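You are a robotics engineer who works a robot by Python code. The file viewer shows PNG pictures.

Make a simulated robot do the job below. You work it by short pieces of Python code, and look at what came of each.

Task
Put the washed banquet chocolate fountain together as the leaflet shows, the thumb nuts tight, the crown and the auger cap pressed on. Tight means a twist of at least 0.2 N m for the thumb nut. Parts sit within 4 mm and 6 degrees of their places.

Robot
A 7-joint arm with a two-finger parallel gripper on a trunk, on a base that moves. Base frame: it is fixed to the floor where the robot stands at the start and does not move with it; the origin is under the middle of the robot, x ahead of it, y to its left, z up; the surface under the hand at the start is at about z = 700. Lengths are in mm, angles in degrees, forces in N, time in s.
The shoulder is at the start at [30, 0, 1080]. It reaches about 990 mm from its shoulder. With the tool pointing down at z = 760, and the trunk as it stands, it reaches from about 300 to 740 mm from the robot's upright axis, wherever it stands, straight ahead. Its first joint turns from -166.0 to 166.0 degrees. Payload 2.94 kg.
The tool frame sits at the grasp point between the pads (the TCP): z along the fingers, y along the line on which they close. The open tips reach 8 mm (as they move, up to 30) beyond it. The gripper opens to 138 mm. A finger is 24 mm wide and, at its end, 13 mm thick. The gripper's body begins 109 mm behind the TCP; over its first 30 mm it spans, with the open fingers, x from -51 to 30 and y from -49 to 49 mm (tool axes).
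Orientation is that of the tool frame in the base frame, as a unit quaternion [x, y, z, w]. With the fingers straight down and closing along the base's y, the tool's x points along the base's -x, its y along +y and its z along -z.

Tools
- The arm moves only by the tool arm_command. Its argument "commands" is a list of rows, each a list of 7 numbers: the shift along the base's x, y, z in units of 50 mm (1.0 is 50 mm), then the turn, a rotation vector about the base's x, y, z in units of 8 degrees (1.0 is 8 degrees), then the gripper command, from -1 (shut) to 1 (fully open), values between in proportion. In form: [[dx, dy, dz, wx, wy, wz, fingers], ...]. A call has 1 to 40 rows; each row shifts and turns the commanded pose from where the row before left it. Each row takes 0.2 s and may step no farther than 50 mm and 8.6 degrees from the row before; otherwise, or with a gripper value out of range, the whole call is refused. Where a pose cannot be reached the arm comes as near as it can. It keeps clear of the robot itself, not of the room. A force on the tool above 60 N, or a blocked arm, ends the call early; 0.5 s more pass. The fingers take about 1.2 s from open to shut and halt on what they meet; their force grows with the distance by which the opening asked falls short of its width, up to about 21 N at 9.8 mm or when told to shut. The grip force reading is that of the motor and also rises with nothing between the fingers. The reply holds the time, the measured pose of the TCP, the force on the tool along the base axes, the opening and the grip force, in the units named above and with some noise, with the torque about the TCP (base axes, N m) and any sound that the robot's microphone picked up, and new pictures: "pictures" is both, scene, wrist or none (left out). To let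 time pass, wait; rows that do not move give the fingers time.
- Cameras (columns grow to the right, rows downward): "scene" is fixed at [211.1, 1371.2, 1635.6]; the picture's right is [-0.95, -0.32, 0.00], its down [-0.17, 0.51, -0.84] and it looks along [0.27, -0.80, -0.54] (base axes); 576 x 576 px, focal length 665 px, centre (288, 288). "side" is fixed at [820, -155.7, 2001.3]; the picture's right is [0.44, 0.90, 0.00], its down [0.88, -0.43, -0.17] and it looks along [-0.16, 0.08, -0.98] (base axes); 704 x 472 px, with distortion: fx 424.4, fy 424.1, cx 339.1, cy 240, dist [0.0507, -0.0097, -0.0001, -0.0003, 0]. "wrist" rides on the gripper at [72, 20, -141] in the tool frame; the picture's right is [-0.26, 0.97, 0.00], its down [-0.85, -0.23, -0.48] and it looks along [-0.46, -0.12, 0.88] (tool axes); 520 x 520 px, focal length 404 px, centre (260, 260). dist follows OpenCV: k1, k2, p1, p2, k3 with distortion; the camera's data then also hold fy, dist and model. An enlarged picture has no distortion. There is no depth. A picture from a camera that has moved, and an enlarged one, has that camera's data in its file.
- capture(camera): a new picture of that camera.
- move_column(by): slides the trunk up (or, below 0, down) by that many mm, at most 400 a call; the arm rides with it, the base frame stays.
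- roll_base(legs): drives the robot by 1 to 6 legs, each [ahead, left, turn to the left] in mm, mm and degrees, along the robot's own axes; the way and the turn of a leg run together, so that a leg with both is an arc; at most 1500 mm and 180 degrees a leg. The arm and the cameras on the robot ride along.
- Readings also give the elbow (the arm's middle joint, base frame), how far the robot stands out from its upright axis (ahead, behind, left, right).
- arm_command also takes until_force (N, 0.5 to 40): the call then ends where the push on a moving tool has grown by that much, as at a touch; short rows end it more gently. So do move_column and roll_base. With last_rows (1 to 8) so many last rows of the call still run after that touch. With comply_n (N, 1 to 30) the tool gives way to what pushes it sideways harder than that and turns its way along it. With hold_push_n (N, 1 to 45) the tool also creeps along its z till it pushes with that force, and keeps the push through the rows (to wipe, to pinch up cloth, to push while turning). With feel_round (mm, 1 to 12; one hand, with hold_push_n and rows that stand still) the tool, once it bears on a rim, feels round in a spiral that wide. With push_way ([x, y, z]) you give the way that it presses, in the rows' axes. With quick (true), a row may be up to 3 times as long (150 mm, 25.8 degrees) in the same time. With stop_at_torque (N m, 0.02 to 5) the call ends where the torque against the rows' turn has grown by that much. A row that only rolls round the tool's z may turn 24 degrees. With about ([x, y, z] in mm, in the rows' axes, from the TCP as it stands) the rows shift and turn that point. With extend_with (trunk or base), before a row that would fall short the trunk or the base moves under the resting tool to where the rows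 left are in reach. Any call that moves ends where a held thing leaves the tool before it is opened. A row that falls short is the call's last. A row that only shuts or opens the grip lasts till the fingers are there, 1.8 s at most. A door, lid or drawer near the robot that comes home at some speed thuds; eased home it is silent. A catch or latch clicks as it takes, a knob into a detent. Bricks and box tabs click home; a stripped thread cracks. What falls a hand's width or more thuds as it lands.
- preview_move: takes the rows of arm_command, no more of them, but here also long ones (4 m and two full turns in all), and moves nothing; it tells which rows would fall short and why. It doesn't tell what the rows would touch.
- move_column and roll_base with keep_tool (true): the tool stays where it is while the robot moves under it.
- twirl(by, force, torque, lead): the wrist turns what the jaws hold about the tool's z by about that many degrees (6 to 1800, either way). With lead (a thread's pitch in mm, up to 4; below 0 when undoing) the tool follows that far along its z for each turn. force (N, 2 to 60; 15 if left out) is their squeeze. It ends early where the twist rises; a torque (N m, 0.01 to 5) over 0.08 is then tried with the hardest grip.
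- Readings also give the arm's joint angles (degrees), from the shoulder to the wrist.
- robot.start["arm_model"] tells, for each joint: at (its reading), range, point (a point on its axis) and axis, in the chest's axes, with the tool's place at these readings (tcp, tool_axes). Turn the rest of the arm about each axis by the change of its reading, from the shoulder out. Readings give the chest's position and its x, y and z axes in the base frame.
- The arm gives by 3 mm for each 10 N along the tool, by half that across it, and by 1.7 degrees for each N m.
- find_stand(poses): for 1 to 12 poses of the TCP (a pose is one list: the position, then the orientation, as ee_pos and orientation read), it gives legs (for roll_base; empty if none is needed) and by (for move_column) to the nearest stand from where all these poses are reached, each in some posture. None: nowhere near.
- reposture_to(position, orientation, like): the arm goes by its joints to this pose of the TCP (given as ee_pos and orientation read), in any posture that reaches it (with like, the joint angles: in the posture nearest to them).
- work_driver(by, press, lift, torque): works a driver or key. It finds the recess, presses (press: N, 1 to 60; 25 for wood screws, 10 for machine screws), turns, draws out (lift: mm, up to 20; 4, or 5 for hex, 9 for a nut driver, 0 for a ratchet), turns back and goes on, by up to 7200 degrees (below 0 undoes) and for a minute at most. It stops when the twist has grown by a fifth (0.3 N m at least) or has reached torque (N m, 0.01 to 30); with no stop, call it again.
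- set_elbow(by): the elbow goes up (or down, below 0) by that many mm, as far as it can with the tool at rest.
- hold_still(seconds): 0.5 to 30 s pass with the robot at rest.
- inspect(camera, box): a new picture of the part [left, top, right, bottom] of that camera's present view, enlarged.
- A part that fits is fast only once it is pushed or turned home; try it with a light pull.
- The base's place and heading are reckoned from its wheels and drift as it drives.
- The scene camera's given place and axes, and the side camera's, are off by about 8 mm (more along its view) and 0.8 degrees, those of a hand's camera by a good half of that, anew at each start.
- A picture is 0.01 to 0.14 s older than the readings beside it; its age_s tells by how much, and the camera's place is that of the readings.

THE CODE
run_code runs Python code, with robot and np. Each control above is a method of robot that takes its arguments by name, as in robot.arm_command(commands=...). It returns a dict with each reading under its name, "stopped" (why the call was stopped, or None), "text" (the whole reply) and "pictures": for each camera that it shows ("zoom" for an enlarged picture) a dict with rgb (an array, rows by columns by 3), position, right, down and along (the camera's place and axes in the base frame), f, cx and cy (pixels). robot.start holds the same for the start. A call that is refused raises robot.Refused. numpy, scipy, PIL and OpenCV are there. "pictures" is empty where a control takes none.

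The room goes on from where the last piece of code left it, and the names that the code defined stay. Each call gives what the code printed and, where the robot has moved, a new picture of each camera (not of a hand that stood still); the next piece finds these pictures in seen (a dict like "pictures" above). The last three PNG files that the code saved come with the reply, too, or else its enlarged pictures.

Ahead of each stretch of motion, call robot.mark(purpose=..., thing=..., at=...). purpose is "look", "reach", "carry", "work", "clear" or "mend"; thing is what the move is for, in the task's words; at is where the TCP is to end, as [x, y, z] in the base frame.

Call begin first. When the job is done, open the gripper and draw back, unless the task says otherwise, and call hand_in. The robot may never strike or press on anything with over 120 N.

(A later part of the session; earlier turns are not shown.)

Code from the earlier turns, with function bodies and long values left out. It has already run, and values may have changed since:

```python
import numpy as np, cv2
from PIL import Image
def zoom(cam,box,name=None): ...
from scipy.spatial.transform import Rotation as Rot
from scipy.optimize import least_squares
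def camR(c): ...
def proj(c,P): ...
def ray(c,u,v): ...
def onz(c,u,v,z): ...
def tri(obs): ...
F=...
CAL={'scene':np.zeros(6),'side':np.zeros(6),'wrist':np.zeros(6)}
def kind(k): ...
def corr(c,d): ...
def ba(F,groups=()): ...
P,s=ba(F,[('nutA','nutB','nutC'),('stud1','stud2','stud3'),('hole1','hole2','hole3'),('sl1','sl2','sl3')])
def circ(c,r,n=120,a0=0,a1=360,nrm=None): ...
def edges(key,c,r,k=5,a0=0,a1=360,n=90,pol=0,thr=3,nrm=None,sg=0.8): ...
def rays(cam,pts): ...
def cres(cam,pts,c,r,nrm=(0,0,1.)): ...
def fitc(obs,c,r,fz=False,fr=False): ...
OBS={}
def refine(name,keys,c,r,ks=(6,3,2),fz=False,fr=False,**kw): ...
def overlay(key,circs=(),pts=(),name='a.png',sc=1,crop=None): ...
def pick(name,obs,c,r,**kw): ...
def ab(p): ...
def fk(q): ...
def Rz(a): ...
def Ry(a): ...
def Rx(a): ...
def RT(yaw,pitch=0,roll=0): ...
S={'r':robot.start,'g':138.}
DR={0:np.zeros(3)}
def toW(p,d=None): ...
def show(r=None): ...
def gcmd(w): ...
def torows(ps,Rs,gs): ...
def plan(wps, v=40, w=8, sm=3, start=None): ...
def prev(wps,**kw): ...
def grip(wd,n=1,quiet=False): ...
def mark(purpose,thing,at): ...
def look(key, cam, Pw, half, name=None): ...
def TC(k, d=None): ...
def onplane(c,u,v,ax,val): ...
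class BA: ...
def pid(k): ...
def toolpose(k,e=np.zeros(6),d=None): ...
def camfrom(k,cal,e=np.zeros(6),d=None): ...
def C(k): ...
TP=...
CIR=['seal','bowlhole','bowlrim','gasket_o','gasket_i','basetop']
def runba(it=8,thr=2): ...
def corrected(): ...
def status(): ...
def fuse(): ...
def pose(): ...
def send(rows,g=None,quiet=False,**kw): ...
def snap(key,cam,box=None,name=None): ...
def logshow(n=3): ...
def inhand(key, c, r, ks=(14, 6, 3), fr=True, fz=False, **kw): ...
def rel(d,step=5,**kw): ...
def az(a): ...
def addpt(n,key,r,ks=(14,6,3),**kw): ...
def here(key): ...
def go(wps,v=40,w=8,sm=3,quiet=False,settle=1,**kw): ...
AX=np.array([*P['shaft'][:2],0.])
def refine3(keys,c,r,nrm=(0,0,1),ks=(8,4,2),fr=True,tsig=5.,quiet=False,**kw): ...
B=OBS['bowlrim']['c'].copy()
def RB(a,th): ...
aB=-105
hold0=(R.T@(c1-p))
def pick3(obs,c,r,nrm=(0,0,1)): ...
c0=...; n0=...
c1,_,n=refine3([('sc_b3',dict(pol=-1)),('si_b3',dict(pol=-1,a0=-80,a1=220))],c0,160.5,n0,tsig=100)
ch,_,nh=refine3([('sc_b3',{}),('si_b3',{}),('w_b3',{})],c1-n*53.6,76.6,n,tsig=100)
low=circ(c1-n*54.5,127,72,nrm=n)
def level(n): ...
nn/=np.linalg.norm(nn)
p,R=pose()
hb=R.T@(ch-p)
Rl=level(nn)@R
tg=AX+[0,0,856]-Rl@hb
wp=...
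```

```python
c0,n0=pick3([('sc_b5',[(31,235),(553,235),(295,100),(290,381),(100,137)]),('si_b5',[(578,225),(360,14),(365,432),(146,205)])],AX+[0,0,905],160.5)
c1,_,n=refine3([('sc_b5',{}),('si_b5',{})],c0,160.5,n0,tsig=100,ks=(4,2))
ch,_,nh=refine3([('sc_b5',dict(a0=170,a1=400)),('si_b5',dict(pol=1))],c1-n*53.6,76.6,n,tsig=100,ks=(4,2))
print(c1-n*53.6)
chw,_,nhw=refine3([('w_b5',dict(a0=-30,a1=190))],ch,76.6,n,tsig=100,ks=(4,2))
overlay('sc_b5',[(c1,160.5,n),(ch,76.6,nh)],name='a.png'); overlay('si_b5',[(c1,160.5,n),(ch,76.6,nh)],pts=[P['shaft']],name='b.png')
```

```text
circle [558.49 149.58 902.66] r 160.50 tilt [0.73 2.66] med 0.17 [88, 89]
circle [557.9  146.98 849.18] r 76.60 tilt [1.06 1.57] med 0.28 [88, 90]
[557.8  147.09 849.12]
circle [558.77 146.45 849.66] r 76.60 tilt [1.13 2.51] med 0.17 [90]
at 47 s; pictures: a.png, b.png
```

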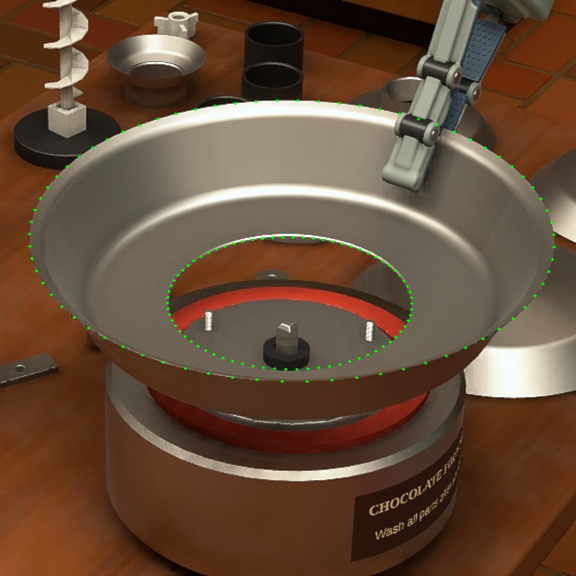

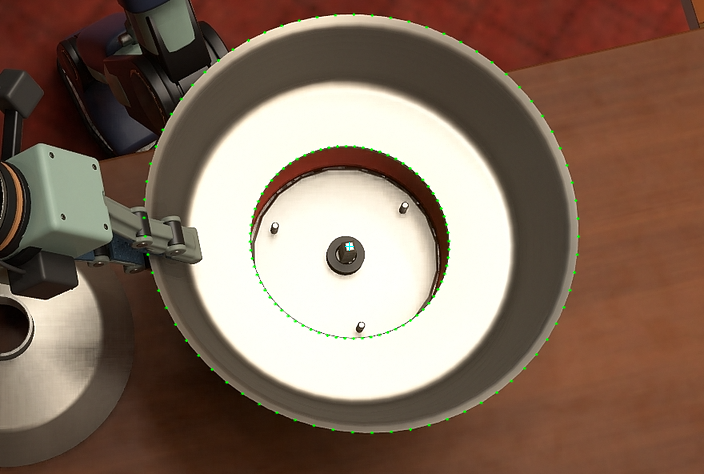

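```python
p,R=pose(); ch=c1-n*53.6; hb=R.T@(ch-p); Rl=level(n)@R
tg=np.array([557.4,149.1,813])-Rl@hb
go([(tg+[0,0,20],Rl,None,8),(tg,None,None,8)],sm=2,settle=2)
def bowlfit(c,n=(0,0,1)):
    look('sc_b5','scene',AX+[0,0,830],180,'a.png'); look('si_b5','side',AX+[0,0,830],180,'b.png')
    c1,_,n=refine3([('sc_b5',{}),('si_b5',{})],c,160.5,n,tsig=100,ks=(8,4,2)); print('hole',c1-n*53.6); return c1,n
c1,n=bowlfit(AX+[0,0,866])
```

```text
t 49.5 tcp [510.95   6.51 851.82] z [0.191, 0.64, -0.745] yaw -14.4 F [-0.1, -0.1, -5.0] T [-0.78, 0.25, -0.01] w 12.0 gf 21.0 q [60.3, 40.2, 34.8, 120.3, 30.1, 40.0, -41.1] stop None
    ['mean force: [0.08, 0.04, -5.72]', "joints allow a turn about the tool's z of: [240.0, -210.0]"]
circle [557.58 148.   865.37] r 160.50 tilt [0.06 0.11] med 0.16 [88, 89]
hole [557.53 147.9  811.77]
at 49 s; pictures: scene, wrist, side, a.png, b.png
```

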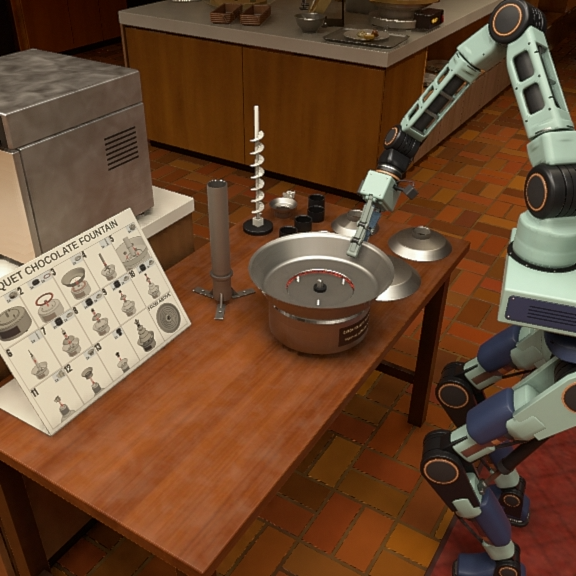

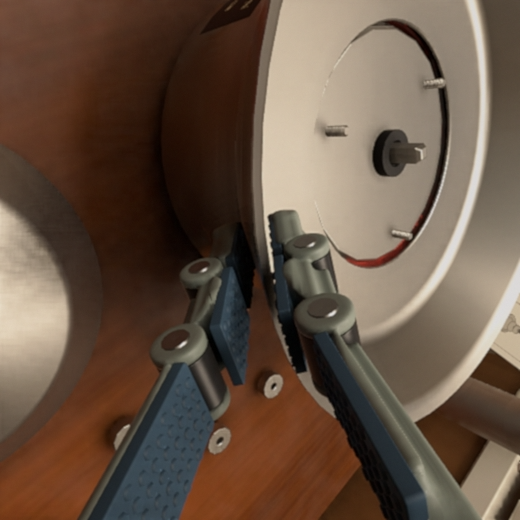

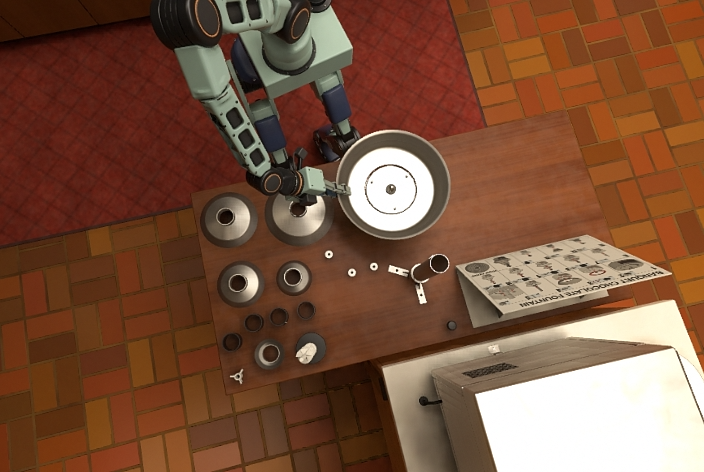

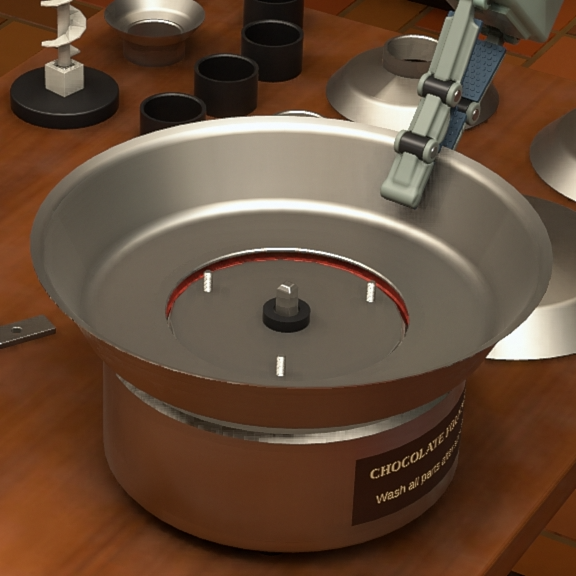

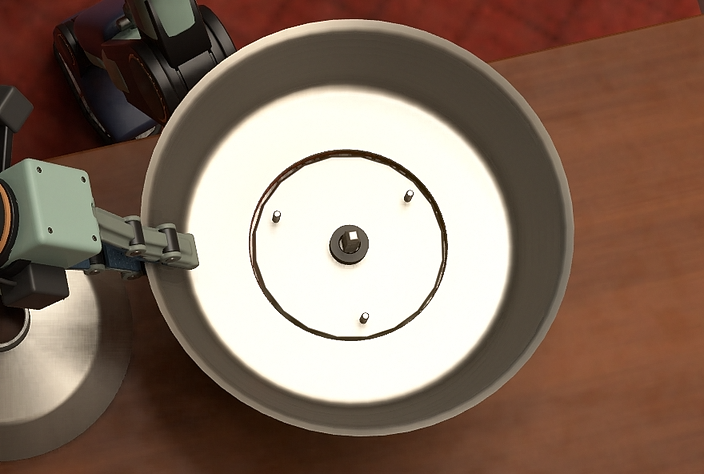

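```python
rel([0,1.1,-2],step=3,quiet=True)
rel([0,0,-6.5],step=2,until_force=5)
c1,n=bowlfit(AX+[0,0,859])
```

```text
t 51.9 tcp [510.41   7.76 843.77] z [0.191, 0.642, -0.742] yaw -14.4 F [0.0, -0.2, -2.3] T [-0.68, 0.21, -0.01] w 10.8 gf 20.1 q [60.1, 41.5, 34.5, 120.3, 30.2, 39.1, -41.9] stop None
    ["joints allow a turn about the tool's z of: [240.0, -210.0]"]
circle [556.67 148.32 864.22] r 160.50 tilt [-0.63 -2.09] med 0.13 [87, 87]
hole [557.26 150.27 810.66]
at 52 s; pictures: scene, wrist, side, a.png, b.png
```

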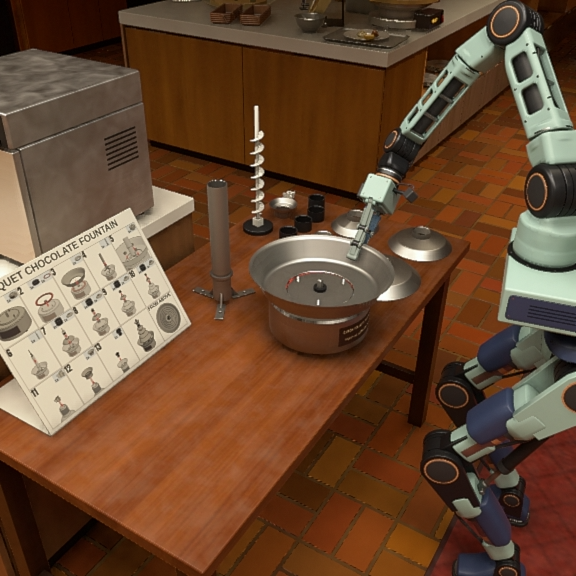

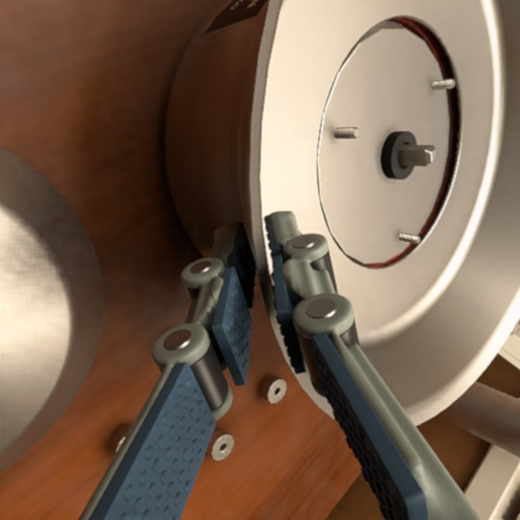

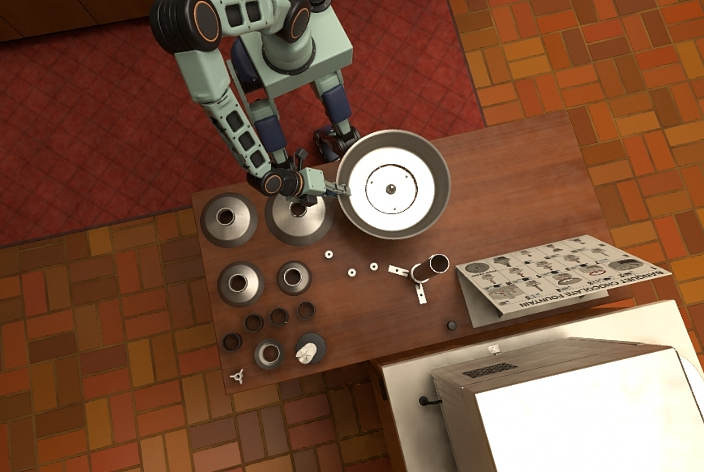

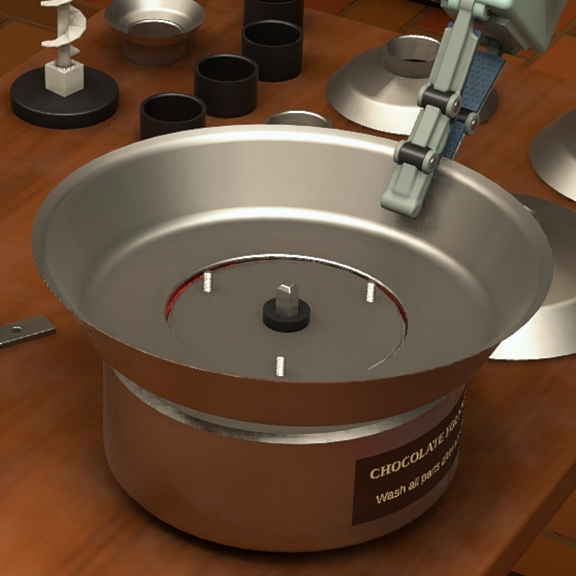

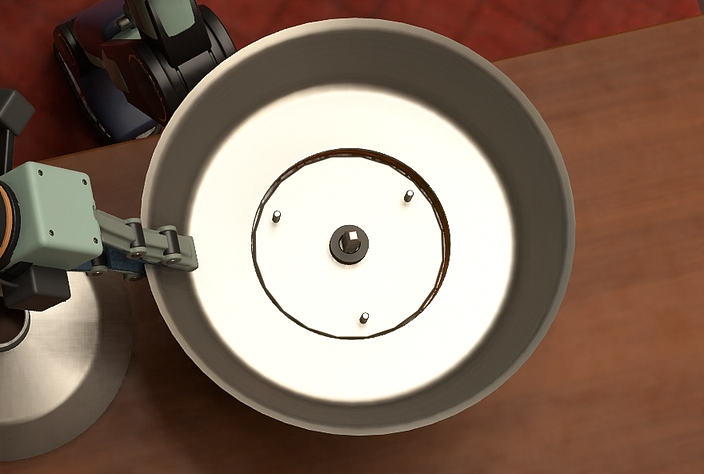

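```python
S['r']=robot.hold_still(seconds=0.5); show()
look('w_t','wrist',AX+[0,0,808],90,'a.png'); look('si_t','side',AX+[0,0,808],85,'b.png'); look('sc_t','scene',AX+[0,0,808],90,'c.png')
ch,rh,nh=refine3([('sc_t',dict(a0=200,a1=340)),('si_t',dict(pol=1))],c1-n*53.6,76.6,n,tsig=100,ks=(4,2))
```

```text
t 52.4 tcp [510.42   7.96 843.9 ] z [0.191, 0.642, -0.743] yaw -14.3 F [-0.2, 0.3, -3.3] T [-0.66, 0.25, 0.06] w 10.8 gf 20.6 q [60.1, 41.4, 34.6, 120.3, 30.1, 39.2, -41.8] stop None
    ['mean force: [-0.61, -0.03, -3.29]']
circle [557.35 150.64 811.04] r 76.60 tilt [-0.5  -2.83] med 0.22 [90, 90]
at 52 s; pictures: scene, wrist, side, a.png, b.png, c.png
```

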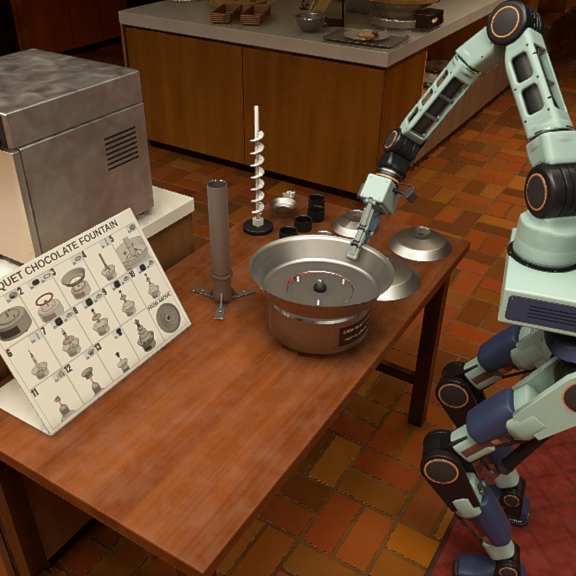

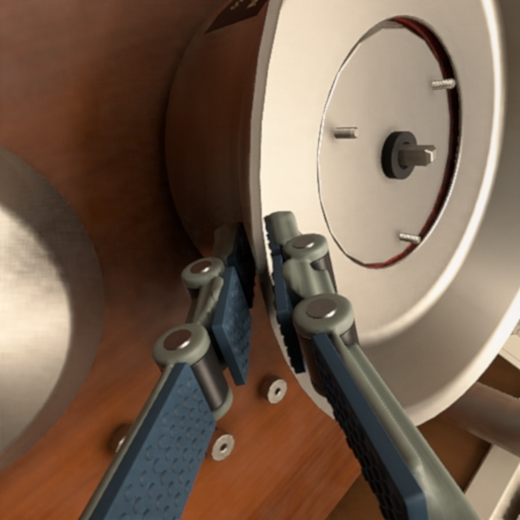

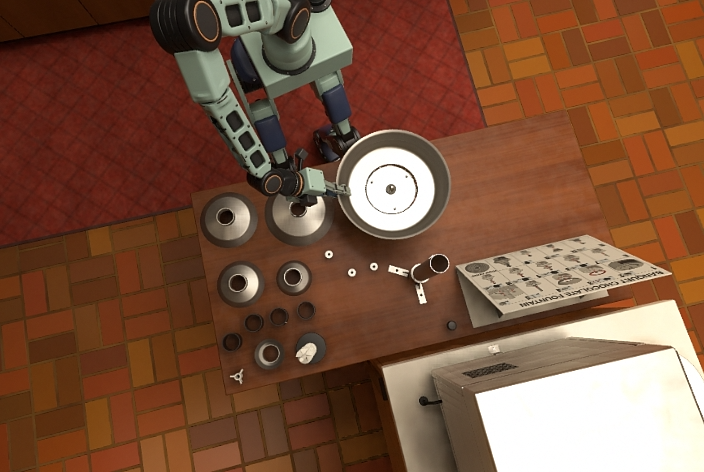

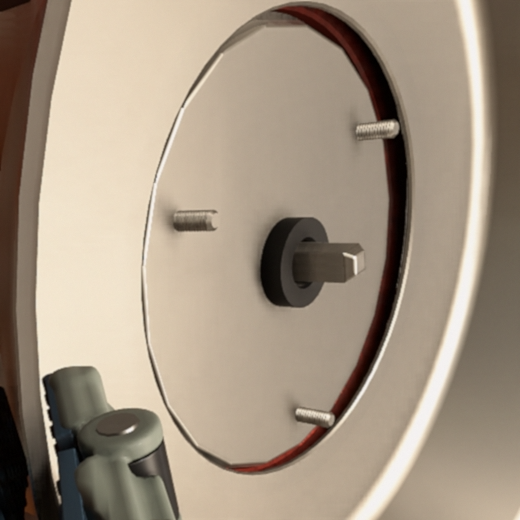

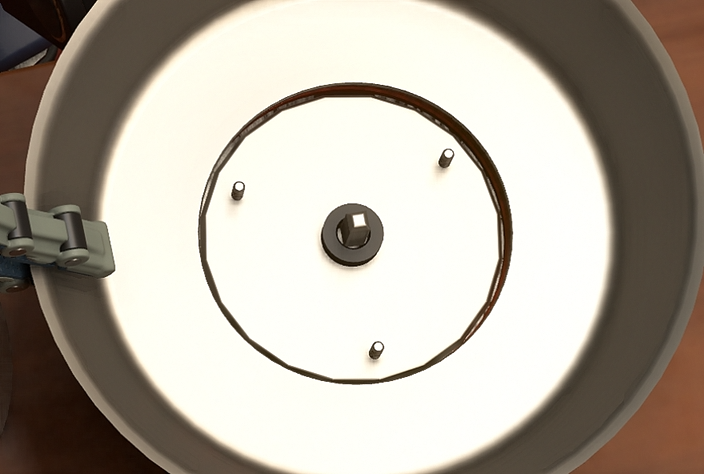

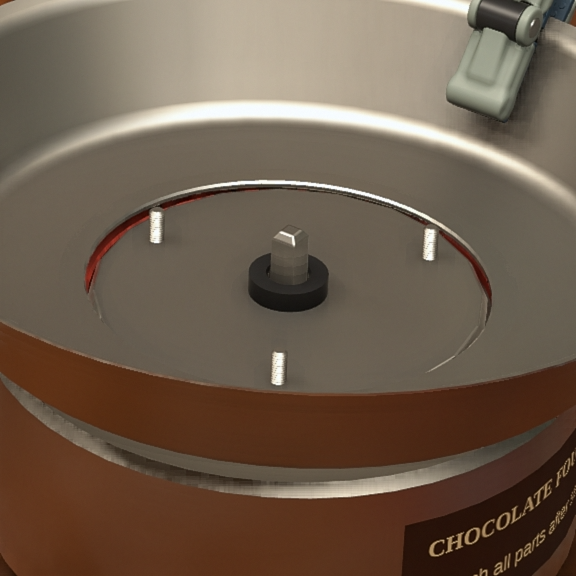

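```python
p,R=pose(); piv=AX+92*az(aB)+[0,0,804]
Q=Rot.from_rotvec(np.radians(-3.5)*az(aB+90)).as_matrix(); print(Q@n)
go([(piv+Q@(p-piv)+[0,-0.8,0],Q@R)],v=2,w=1.5,sm=1,settle=0)
p,R=pose()
mark('clear','bowl',p-R[:,2]*70)
grip(22,quiet=True)
c1,n=bowlfit(AX+[0,0,859])
```

```text
[0.   0.02 1.  ]
t 53.2 tcp [511.21   9.08 846.61] z [0.181, 0.602, -0.778] yaw -14.5 F [-0.1, 0.4, -5.2] T [-0.68, 0.19, -0.05] w 10.2 gf 20.4 q [57.9, 38.8, 33.8, 121.1, 29.4, 37.9, -39.1] stop None
    ["joints allow a turn about the tool's z of: [240.0, -210.0]"]
circle [557.58 149.98 860.56] r 160.50 tilt [-0.02  0.14] med 0.13 [88, 87]
hole [557.6  149.85 806.96]
at 54 s; pictures: scene, wrist, side, a.png, b.png
```

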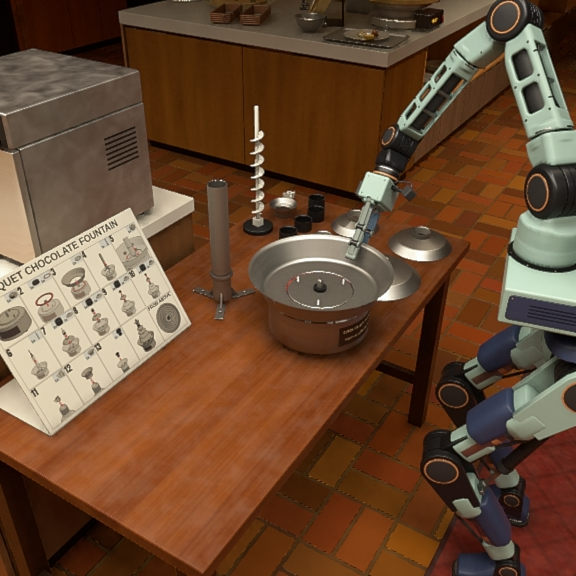

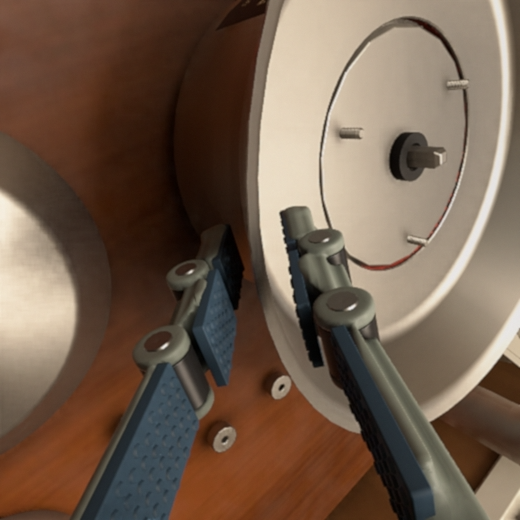

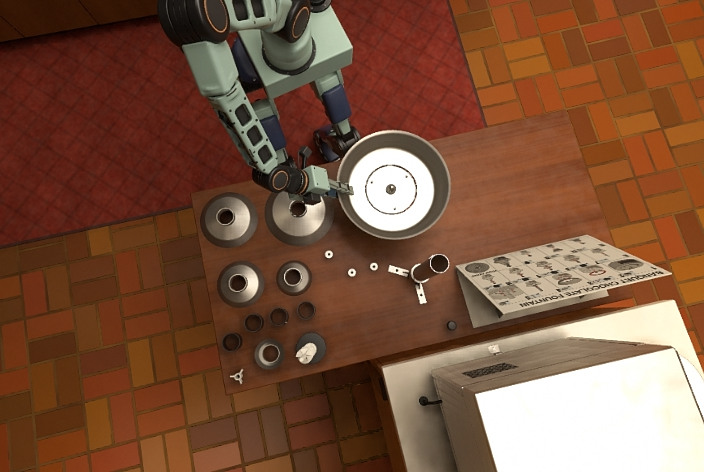

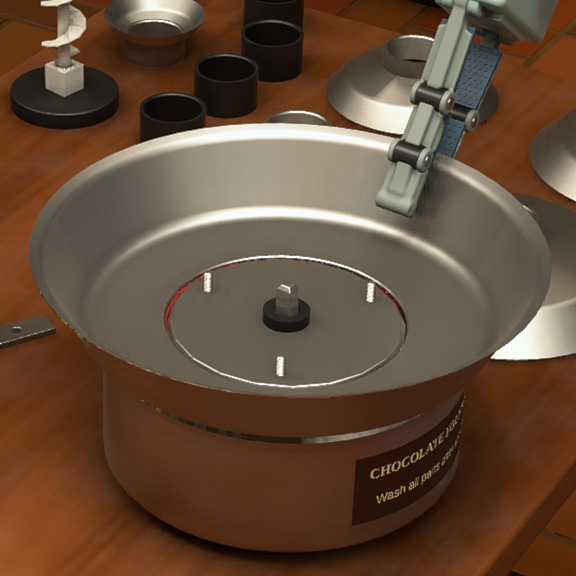

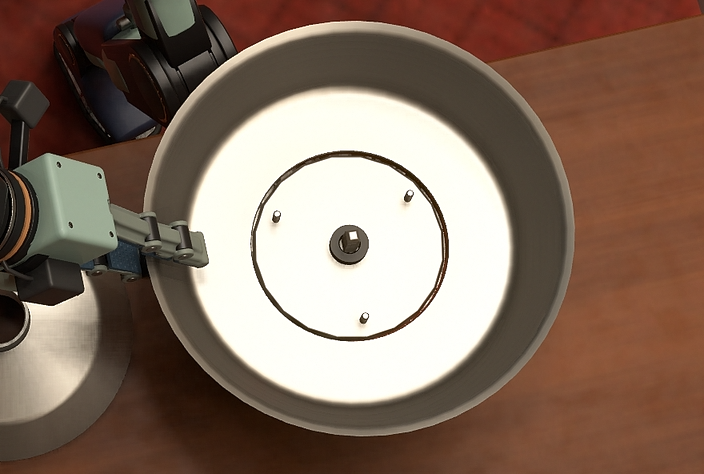

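```python
b=runba(thr=2.5)
H=np.array([P['hole%d'%i] for i in (1,2,3)]); CY=H.mean(0); ST=np.array([P['stud%d'%i] for i in (1,2,3)]); AX=np.array([*ST.mean(0)[:2],0])
azim=lambda v:np.degrees(np.arctan2(v[...,1],v[...,0]))
print(CY,azim(H-CY),np.linalg.norm((H-CY)[:,:2],axis=1),AX,azim(ST-AX),np.linalg.norm((ST-AX)[:,:2],axis=1),P['cyltop'],DR)
p,R=pose()
go([(p-R[:,2]*62,None,24,25)],sm=2,settle=0,quiet=True)
Rc=RT(25,42); gc=np.array([CY[0],CY[1],900.])-Rc[:,2]*11
mark('reach','cylinder',gc)
wp=[([620,20,965],RT(15,36),60),(gc-Rc[:,2]*75,Rc,72,30)]
prev(wp+[(gc,None,None)])
go(wp)
snap('w_c1','wrist'); look('sc_c1','scene',gc,130,'a.png')
```

```text
! shaft sc_shaft1 [-1.86  3.35]
  ! shaft w_t [ 87.09 -86.01]
[814.31 118.43 700.12] [-132.11  -12.12  107.85] [60.28 60.23 60.26] [557.69 149.14   0.  ] [-136.4   -16.63  103.41] [60.19 60.11 60.36] [ 814.43  117.17 1007.36] {0: array([0., 0., 0.]), 1: array([ 0.8 ,  1.88, -0.08])}
16 rows: every row is in reach
t 58.8 tcp [762.89  95.   963.64] z [0.602, 0.281, -0.747] yaw 24.7 F [0.2, -0.4, 0.7] T [0.01, 0.01, 0.01] w 71.7 gf 0.0 q [26.9, 33.6, 31.3, 101.5, 15.1, 12.3, -44.1] stop None
    ["joints allow a turn about the tool's z of: [260.0, -200.0]"]
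at 59 s; pictures: scene, wrist, side, a.png
```

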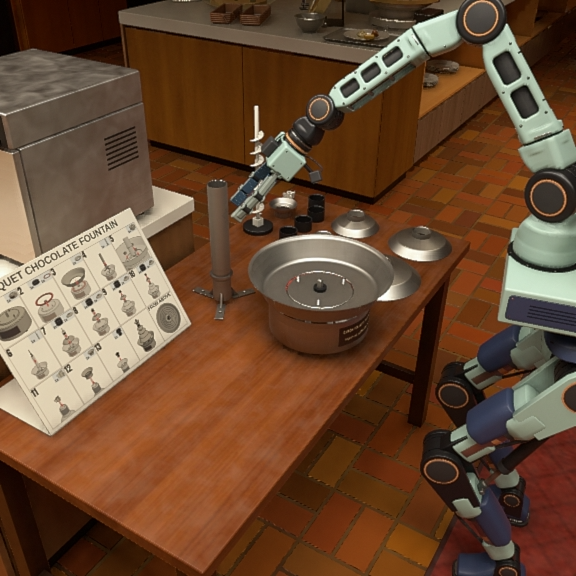

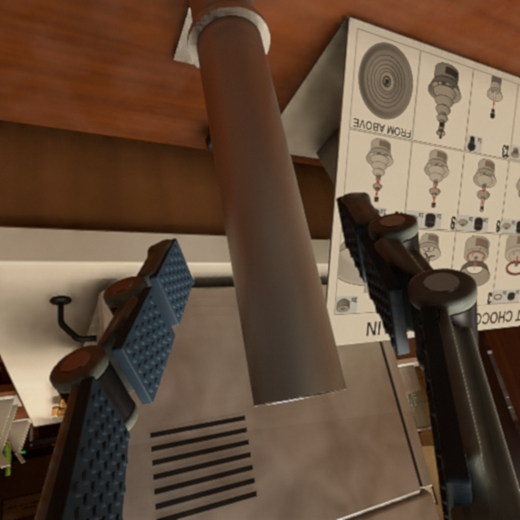

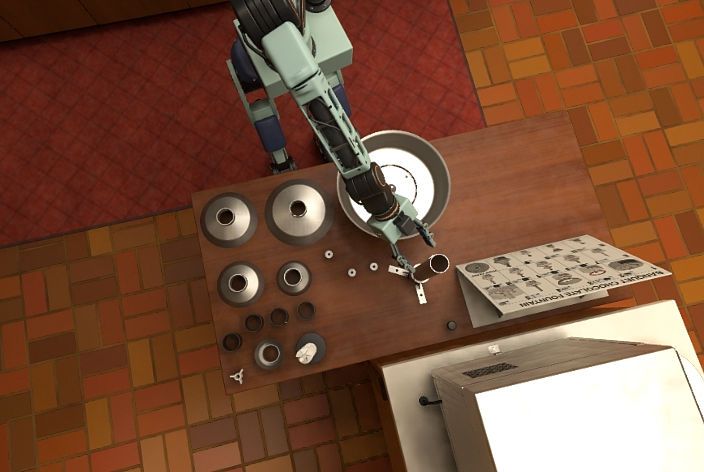

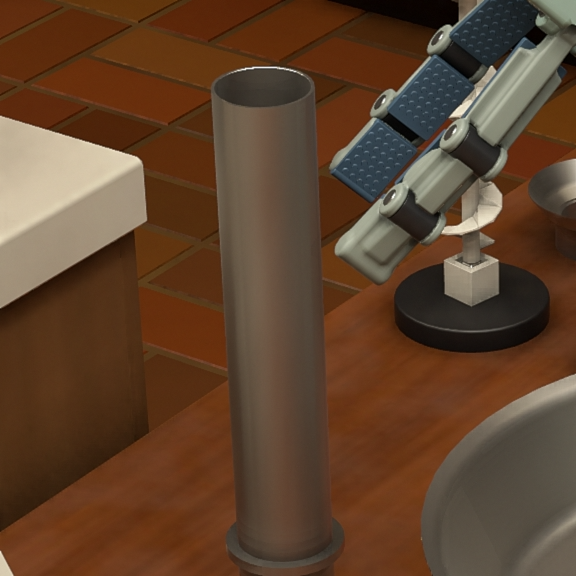

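```python
F['shaft']=[o for o in F['shaft'] if o[0]!='w_t']
print(set(o[0] for n in F for o in F[n]),set(a for n in CIR for a,_ in OBS[n]['obs']))
b=runba(it=15,thr=2.5)
H=np.array([P['hole%d'%i] for i in (1,2,3)]); CY=H.mean(0); ST=np.array([P['stud%d'%i] for i in (1,2,3)]); AX=np.array([*ST.mean(0)[:2],0])
print(CY,azim(H-CY),AX,ST,azim(ST-AX),P['cyltop'],DR,CAL,TP['tip50'])
overlay('w_c1',[([CY[0],CY[1],z],22.3) for z in (800,900,P['cyltop'][2])]+[([CY[0],CY[1],781.5],28)],name='a.png',sc=2)
snap('w_leaf','wrist',[325,10,520,350],'b.png')
```

```text
{'w_cyl', 'w_seal1', 'si_base', 'w_nuts', 'sc_small', 'w_h2', 'w_base3', 'sc_cyl', 'w_h1', 'si_bowl', 'w_h3', 'w_base2', 'sc_seal', 'w_base1', 'sc_shaft1', 'sc_auger', 'w_nC', 'si_small', 'si_cyl', 'w_all1', 'w_nB', 'sc_base', 'w_small', 'sc_g1'} {'w_seal1', 'w_cyl', 'sc_base', 'si_base', 'w_seal2', 'sc_seal', 'w_nuts', 'sc_small', 'sc_bowl', 'si_cyl', 'w_bowl1', 'w_all1', 'w_g1', 'w_base3', 'w_b1', 'si_bowl'}
[814.09 118.09 702.97] [-132.16  -12.14  107.8 ] [557.61 149.2    0.  ] [[514.04 107.82 818.41]
 [615.09 131.96 818.44]
 [543.69 207.82 818.46]] [-136.47  -16.69  103.36] [ 814.02  117.26 1010.16] {0: array([0., 0., 0.]), 1: array([ 1.24,  1.19, -0.05])} {'scene': array([-11.45,   2.58,  18.55,   0.31,  -0.15,   0.71]), 'side': array([ 0.25,  0.87, -6.39, -0.31, -0.31,  0.09]), 'wrist': array([-0.06, -6.47,  2.51, -0.06,  0.31, -0.  ])} [12.03 24.93 28.93]
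at 59 s; pictures: a.png, b.png
```

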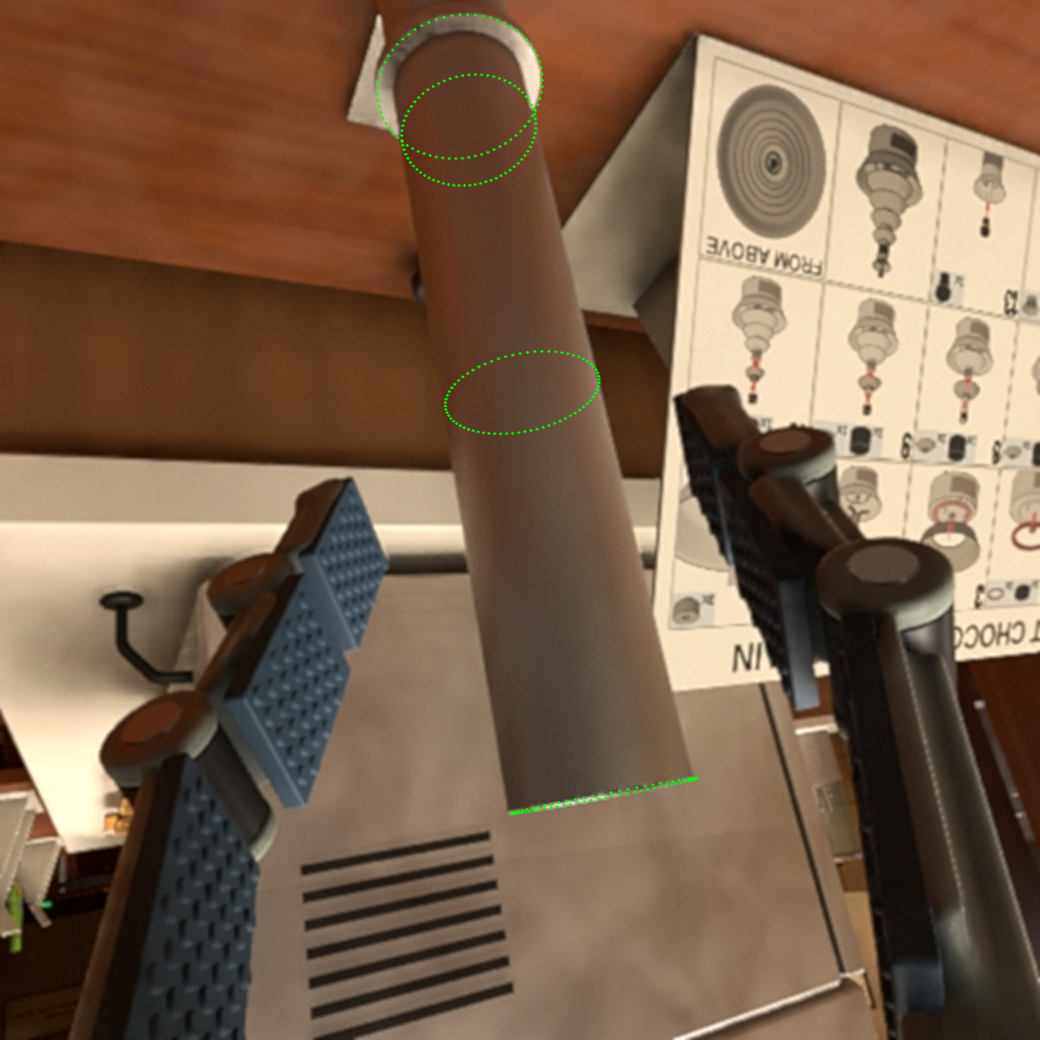

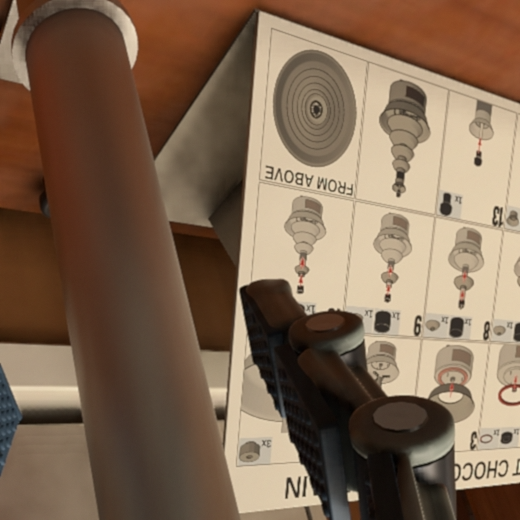

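```python
z=snap('w_leaf','wrist',[400,50,490,140]); Image.fromarray(z['rgb'][::-1,::-1]).save('a.png')
z=snap('w_leaf','wrist',[340,128,440,228]); Image.fromarray(z['rgb'][::-1,::-1]).save('b.png')
gc=np.array([CY[0],CY[1]-0.5,900.])-Rc[:,2]*11
go([(gc-Rc[:,2]*10,Rc,64,20),(gc,Rc,60,8)],sm=2)
grip(30)
look('sc_c2','scene',gc,130,'c.png'); snap('w_c2','wrist')
```

```text
t 60.8 tcp [806.44 113.9  908.41] z [0.608, 0.284, -0.741] yaw 25.0 F [0.3, 0.2, 0.6] T [-0.01, 0.02, 0.02] w 60.3 gf 0.1 q [19.9, 43.8, 27.0, 93.5, 13.1, 8.6, -43.3] stop None
    ["joints allow a turn about the tool's z of: [260.0, -200.0]"]
t 61.6 tcp [806.65 114.01 908.52] z [0.608, 0.285, -0.741] yaw 25.0 F [0.3, 0.0, 0.2] T [0.0, -0.02, 0.05] w 44.3 gf 20.6 q [20.0, 43.9, 27.1, 93.4, 13.1, 8.6, -43.4] stop None
    ['mean force: [-0.09, 0.06, -0.09]', "joints allow a turn about the tool's z of: [260.0, -200.0]"]
at 62 s; pictures: scene, wrist, side, a.png, b.png, c.png
```

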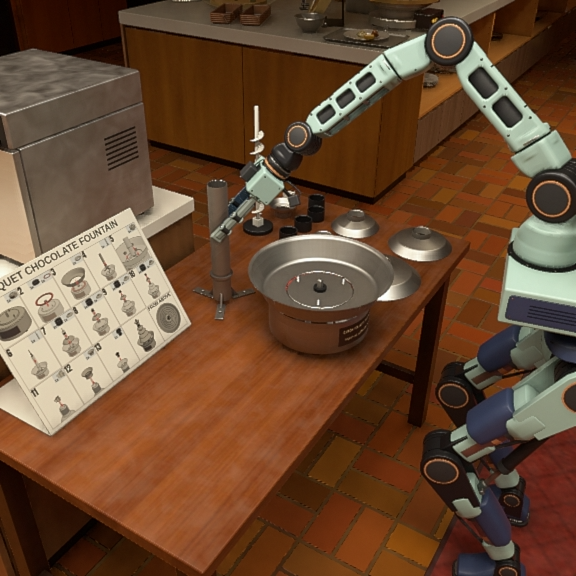

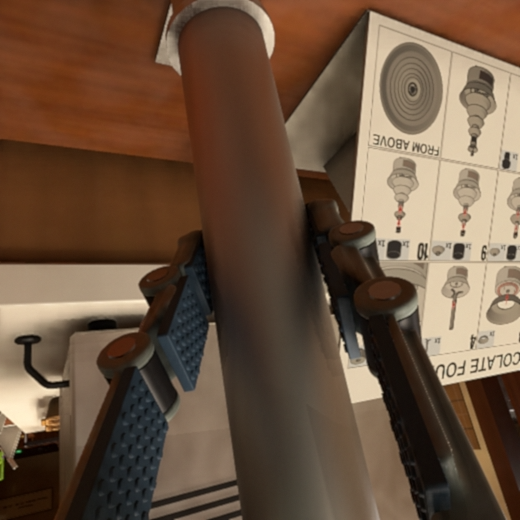

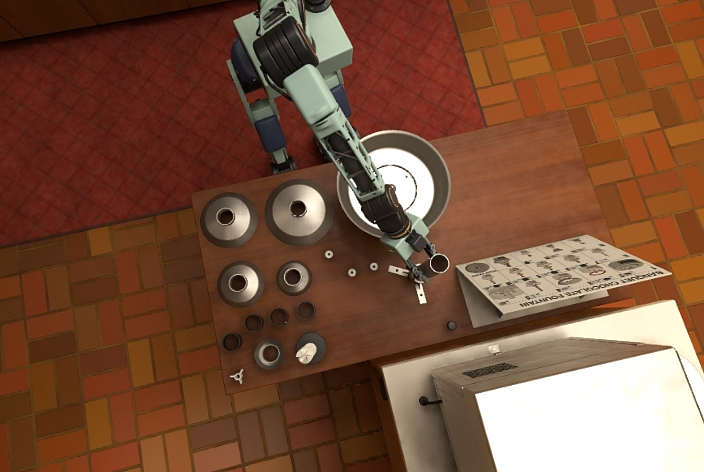

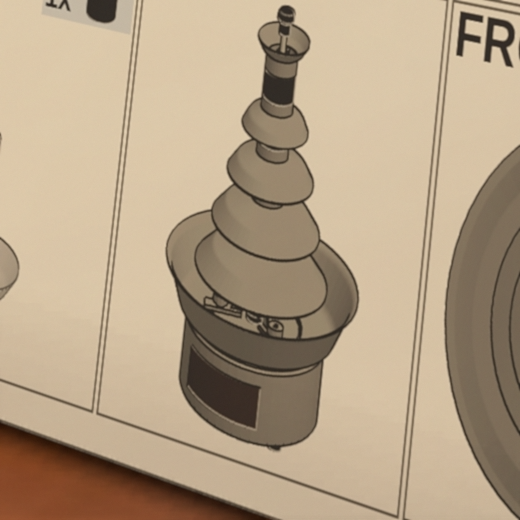

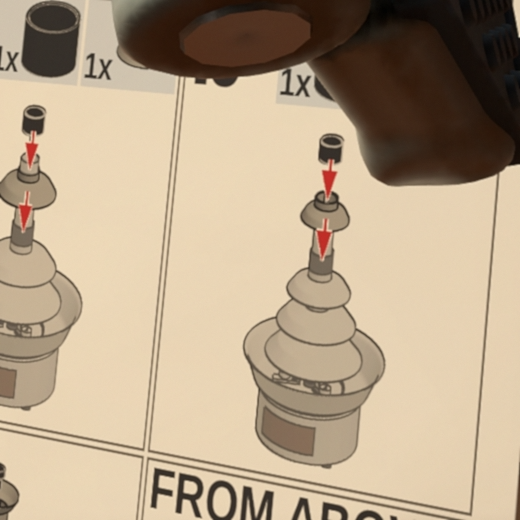

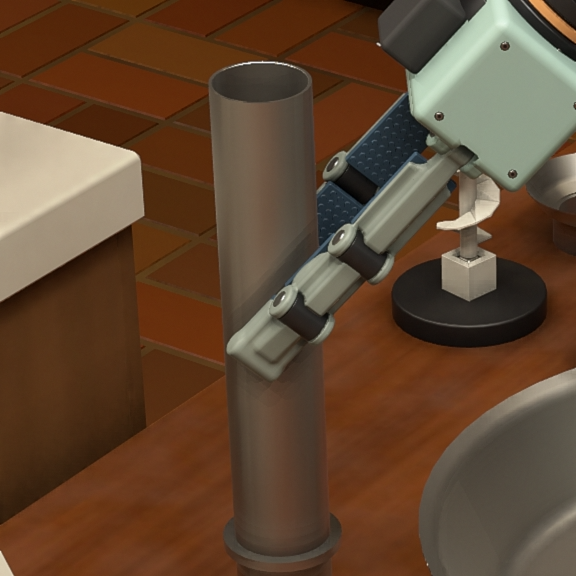

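```python
p,R=pose(); foot=np.array([CY[0],CY[1],CY[2]]); hc=R.T@(foot-p)   # centre of the holes' tops
R2=Rz(-4.4)@R; tg=AX+[0,0,832]-R2@hc; print(tg)
mark('carry','cylinder',tg-[0,0,21])
wp=[(p+[0,0,25],None,None,12),(p+[0,0,195],None,None,30),(tg+[0,0,66],R2,None,28),(tg,None,None,15)]
prev(wp)
go(wp,settle=2)
look('si_c3','side',AX+[0,0,825],95,'a.png'); look('sc_c3','scene',AX+[0,0,825],95,'b.png'); look('sc_c4','scene',AX+[0,0,1000],170,'c.png'); look('si_c4','side',AX+[0,0,1140],50)
```

```text
[ 549.87  145.7  1037.55]
24 rows: every row is in reach
t 68.3 tcp [ 551.42  145.78 1039.32] z [0.621, 0.249, -0.743] yaw 21.0 F [1.6, 0.3, -2.5] T [0.05, -0.03, 0.07] w 43.2 gf 20.4 q [-41.1, -8.7, -31.8, 137.3, 27.4, 10.2, -38.2] stop None
    ['mean force: [1.48, 0.99, -2.64]', "joints allow a turn about the tool's z of: [50.0, -230.0]"]
at 68 s; pictures: scene, wrist, side, a.png, b.png, c.png
```

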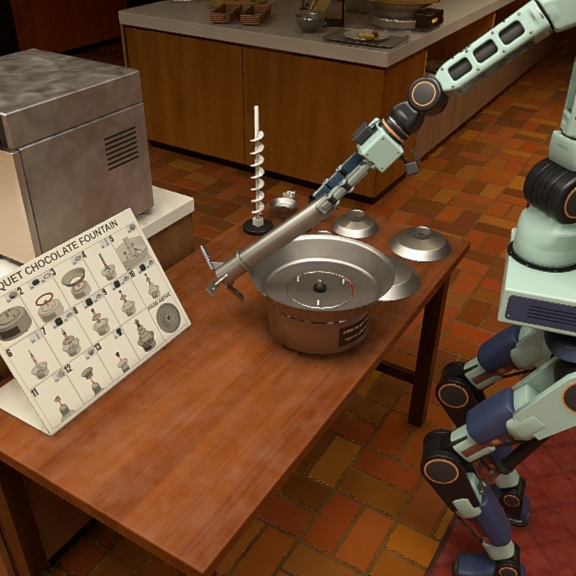

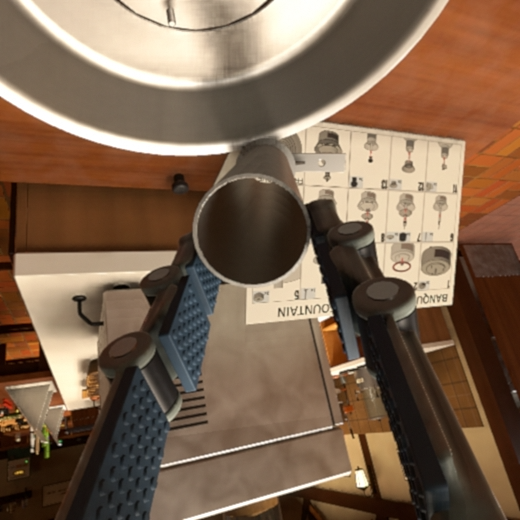

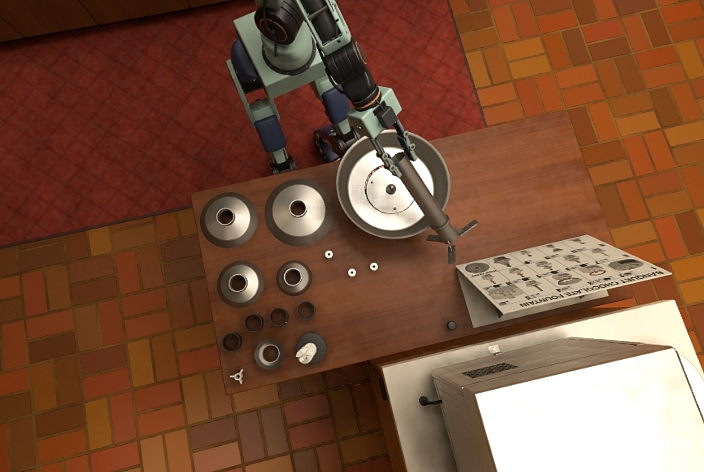

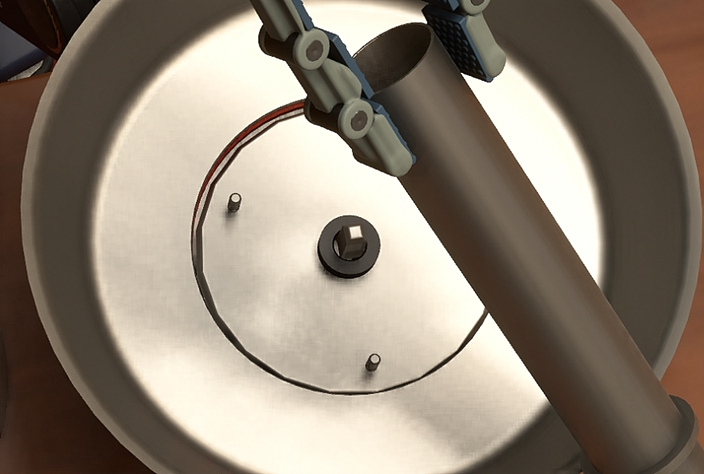

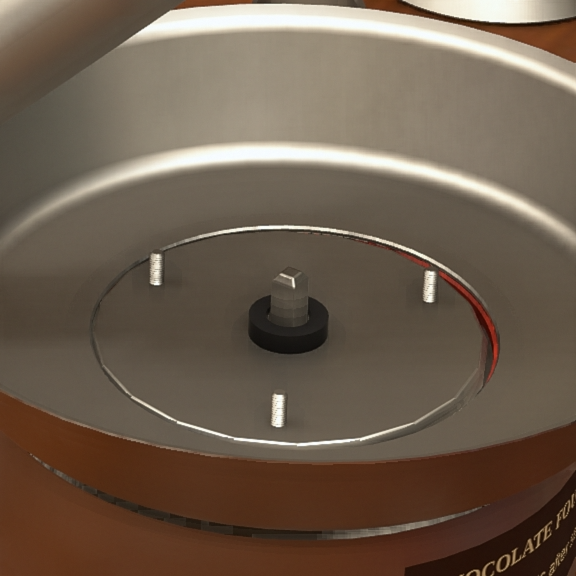

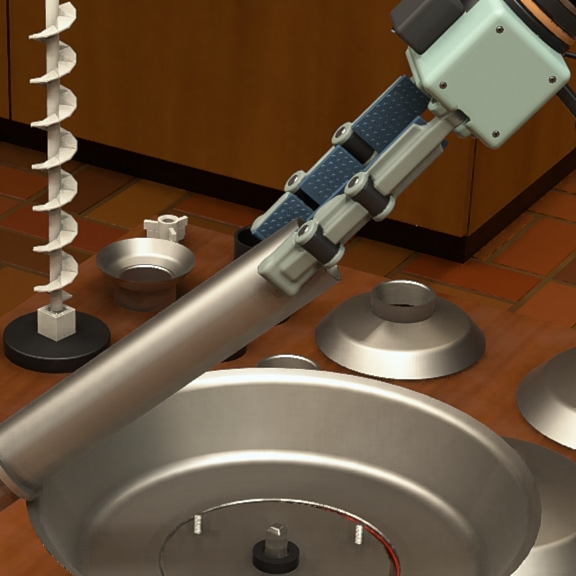

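```python
print(S['r']['text'])
snap('si_m1','side',[385,150,510,275],'a.png'); snap('sc_m1','scene',[190,170,350,330],'b.png'); snap('w_m1','wrist',[180,120,360,300],'c.png')
```

```text
time: 68.3
ee_pos: [550.8, 145.4, 1039.7]
orientation: [-0.169, 0.918, 0.072, 0.352]
contact_force: [1.6, 0.3, -2.5]
mean force: [1.48, 0.99, -2.64]
torque: [0.05, -0.03, 0.07]
gripper_width: 43.2
grip_force: 20.4
joint angles: [-41.1, -8.7, -31.8, 137.3, 27.4, 10.2, -38.2]
elbow: [97.0, 12.2, 1437.9]
joints allow a turn about the tool's z of: [50.0, -230.0]
trunk travel left (down, up): [-299.0, 154.0]
robot x, y, heading: [74.2, 43.7, 0.1]
stands out: [515.0, 283.0, 283.0, 283.0]
chest position: [75.1, 43.2, 1079.4]
chest axes: [[1.0, 0.0006, -0.0004], [-0.0006, 1.0, 0.0], [0.0004, 0.0, 1.0]]
at 68 s; pictures: a.png, b.png, c.png
```

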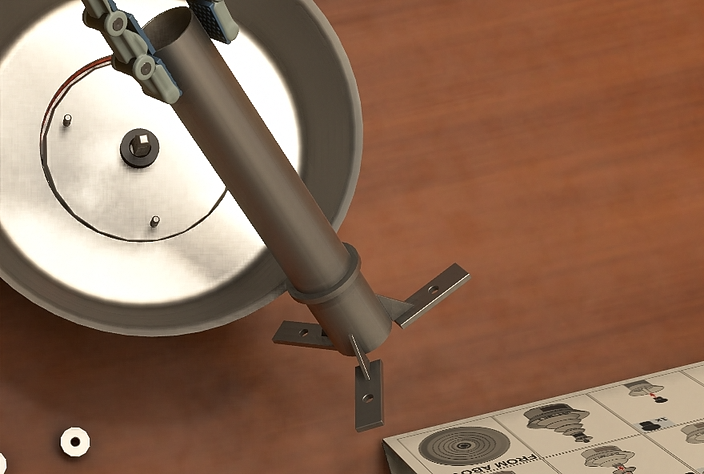

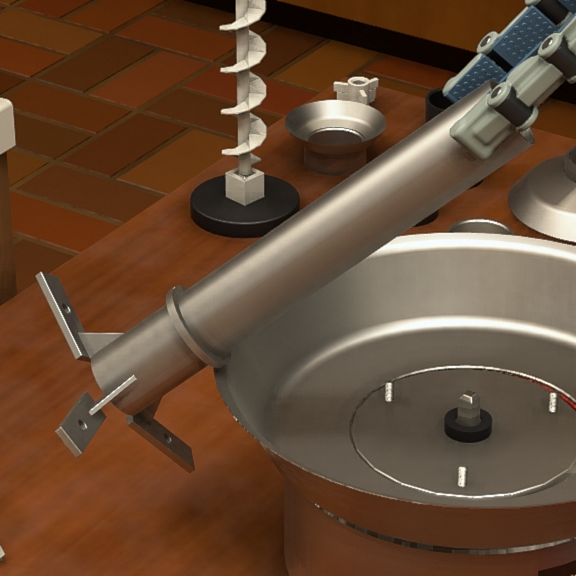

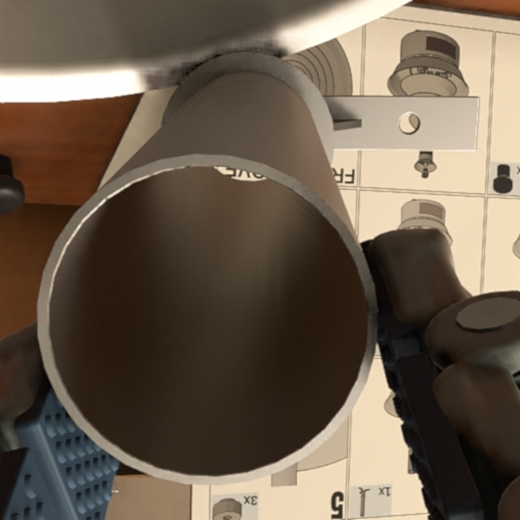

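```python
h1,e1=tri([(C('si_m1'),304,332),(C('sc_m1'),167,440)]); h2,e2=tri([(C('si_m1'),368,397),(C('sc_m1'),68,309)]); h3,e3=tri([(C('si_m1'),433,289),(C('sc_m1'),83,424),(C('w_m1'),408,122)])
print(h1,e1,h2,e2,h3,e3); hcen=(h1+h2+h3)/3; nt=np.cross(h2-h1,h3-h1); nt/=np.linalg.norm(nt); print(hcen,nt,np.degrees(np.arccos(nt[2])),azim(-nt))
top=hcen+nt*307.2
c0,n0=pick3([('w_m1',[(39,320),(376,315),(210,156),(205,483),(88,200),(325,435)])],top,22.2,nt)
ct,rt,n_=refine3([('w_m1',{})],c0,22.2,nt,tsig=.01)
p,R=pose(); print('top',top,ct,'in tool',R.T@(ct-p),R.T@nt)
print('shaft now',tri([(C('si_m1'),143,139.5),(C('sc_m1'),469,398)]),P['shaft'])
c1,n=bowlfit(AX+[-4,0,861])
print(circ(hcen,86,36,nrm=nt)[:,2].min(), [hcen+(h-hcen)*86/60 for h in (h1,h2,h3)])
```

```text
[739.68 200.79 789.66] [0.3 0.3] [806.31 195.98 869.4 ] [0.2 0.2] [756.88 284.23 849.23] [0.3 0.4 0.5]
[767.62 227.   836.1 ] [-0.75 -0.28  0.61] 52.71429061551526 20.522091528906373
circle [ 541.6   142.87 1026.47] r 22.20 tilt [-68.28 -25.01] med 0.23 [85]
top [ 538.72  141.32 1022.2 ] [ 541.6   142.87 1026.47] in tool [16.19  0.64  2.71] [ 0.19  0.02 -0.98]
shaft now (array([557.47, 149.29, 830.1 ]), array([0.3, 0.3])) [557.58 149.15 832.74]
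circle [555.   149.92 859.86] r 160.50 tilt [0.01 0.14] med 0.20 [72, 81]
hole [555.   149.79 806.26]
767.7068845687058 [array([727.57, 189.43, 769.54]), array([823.07, 182.54, 883.83]), array([752.23, 309.02, 854.93])]
at 68 s; pictures: a.png, b.png
```

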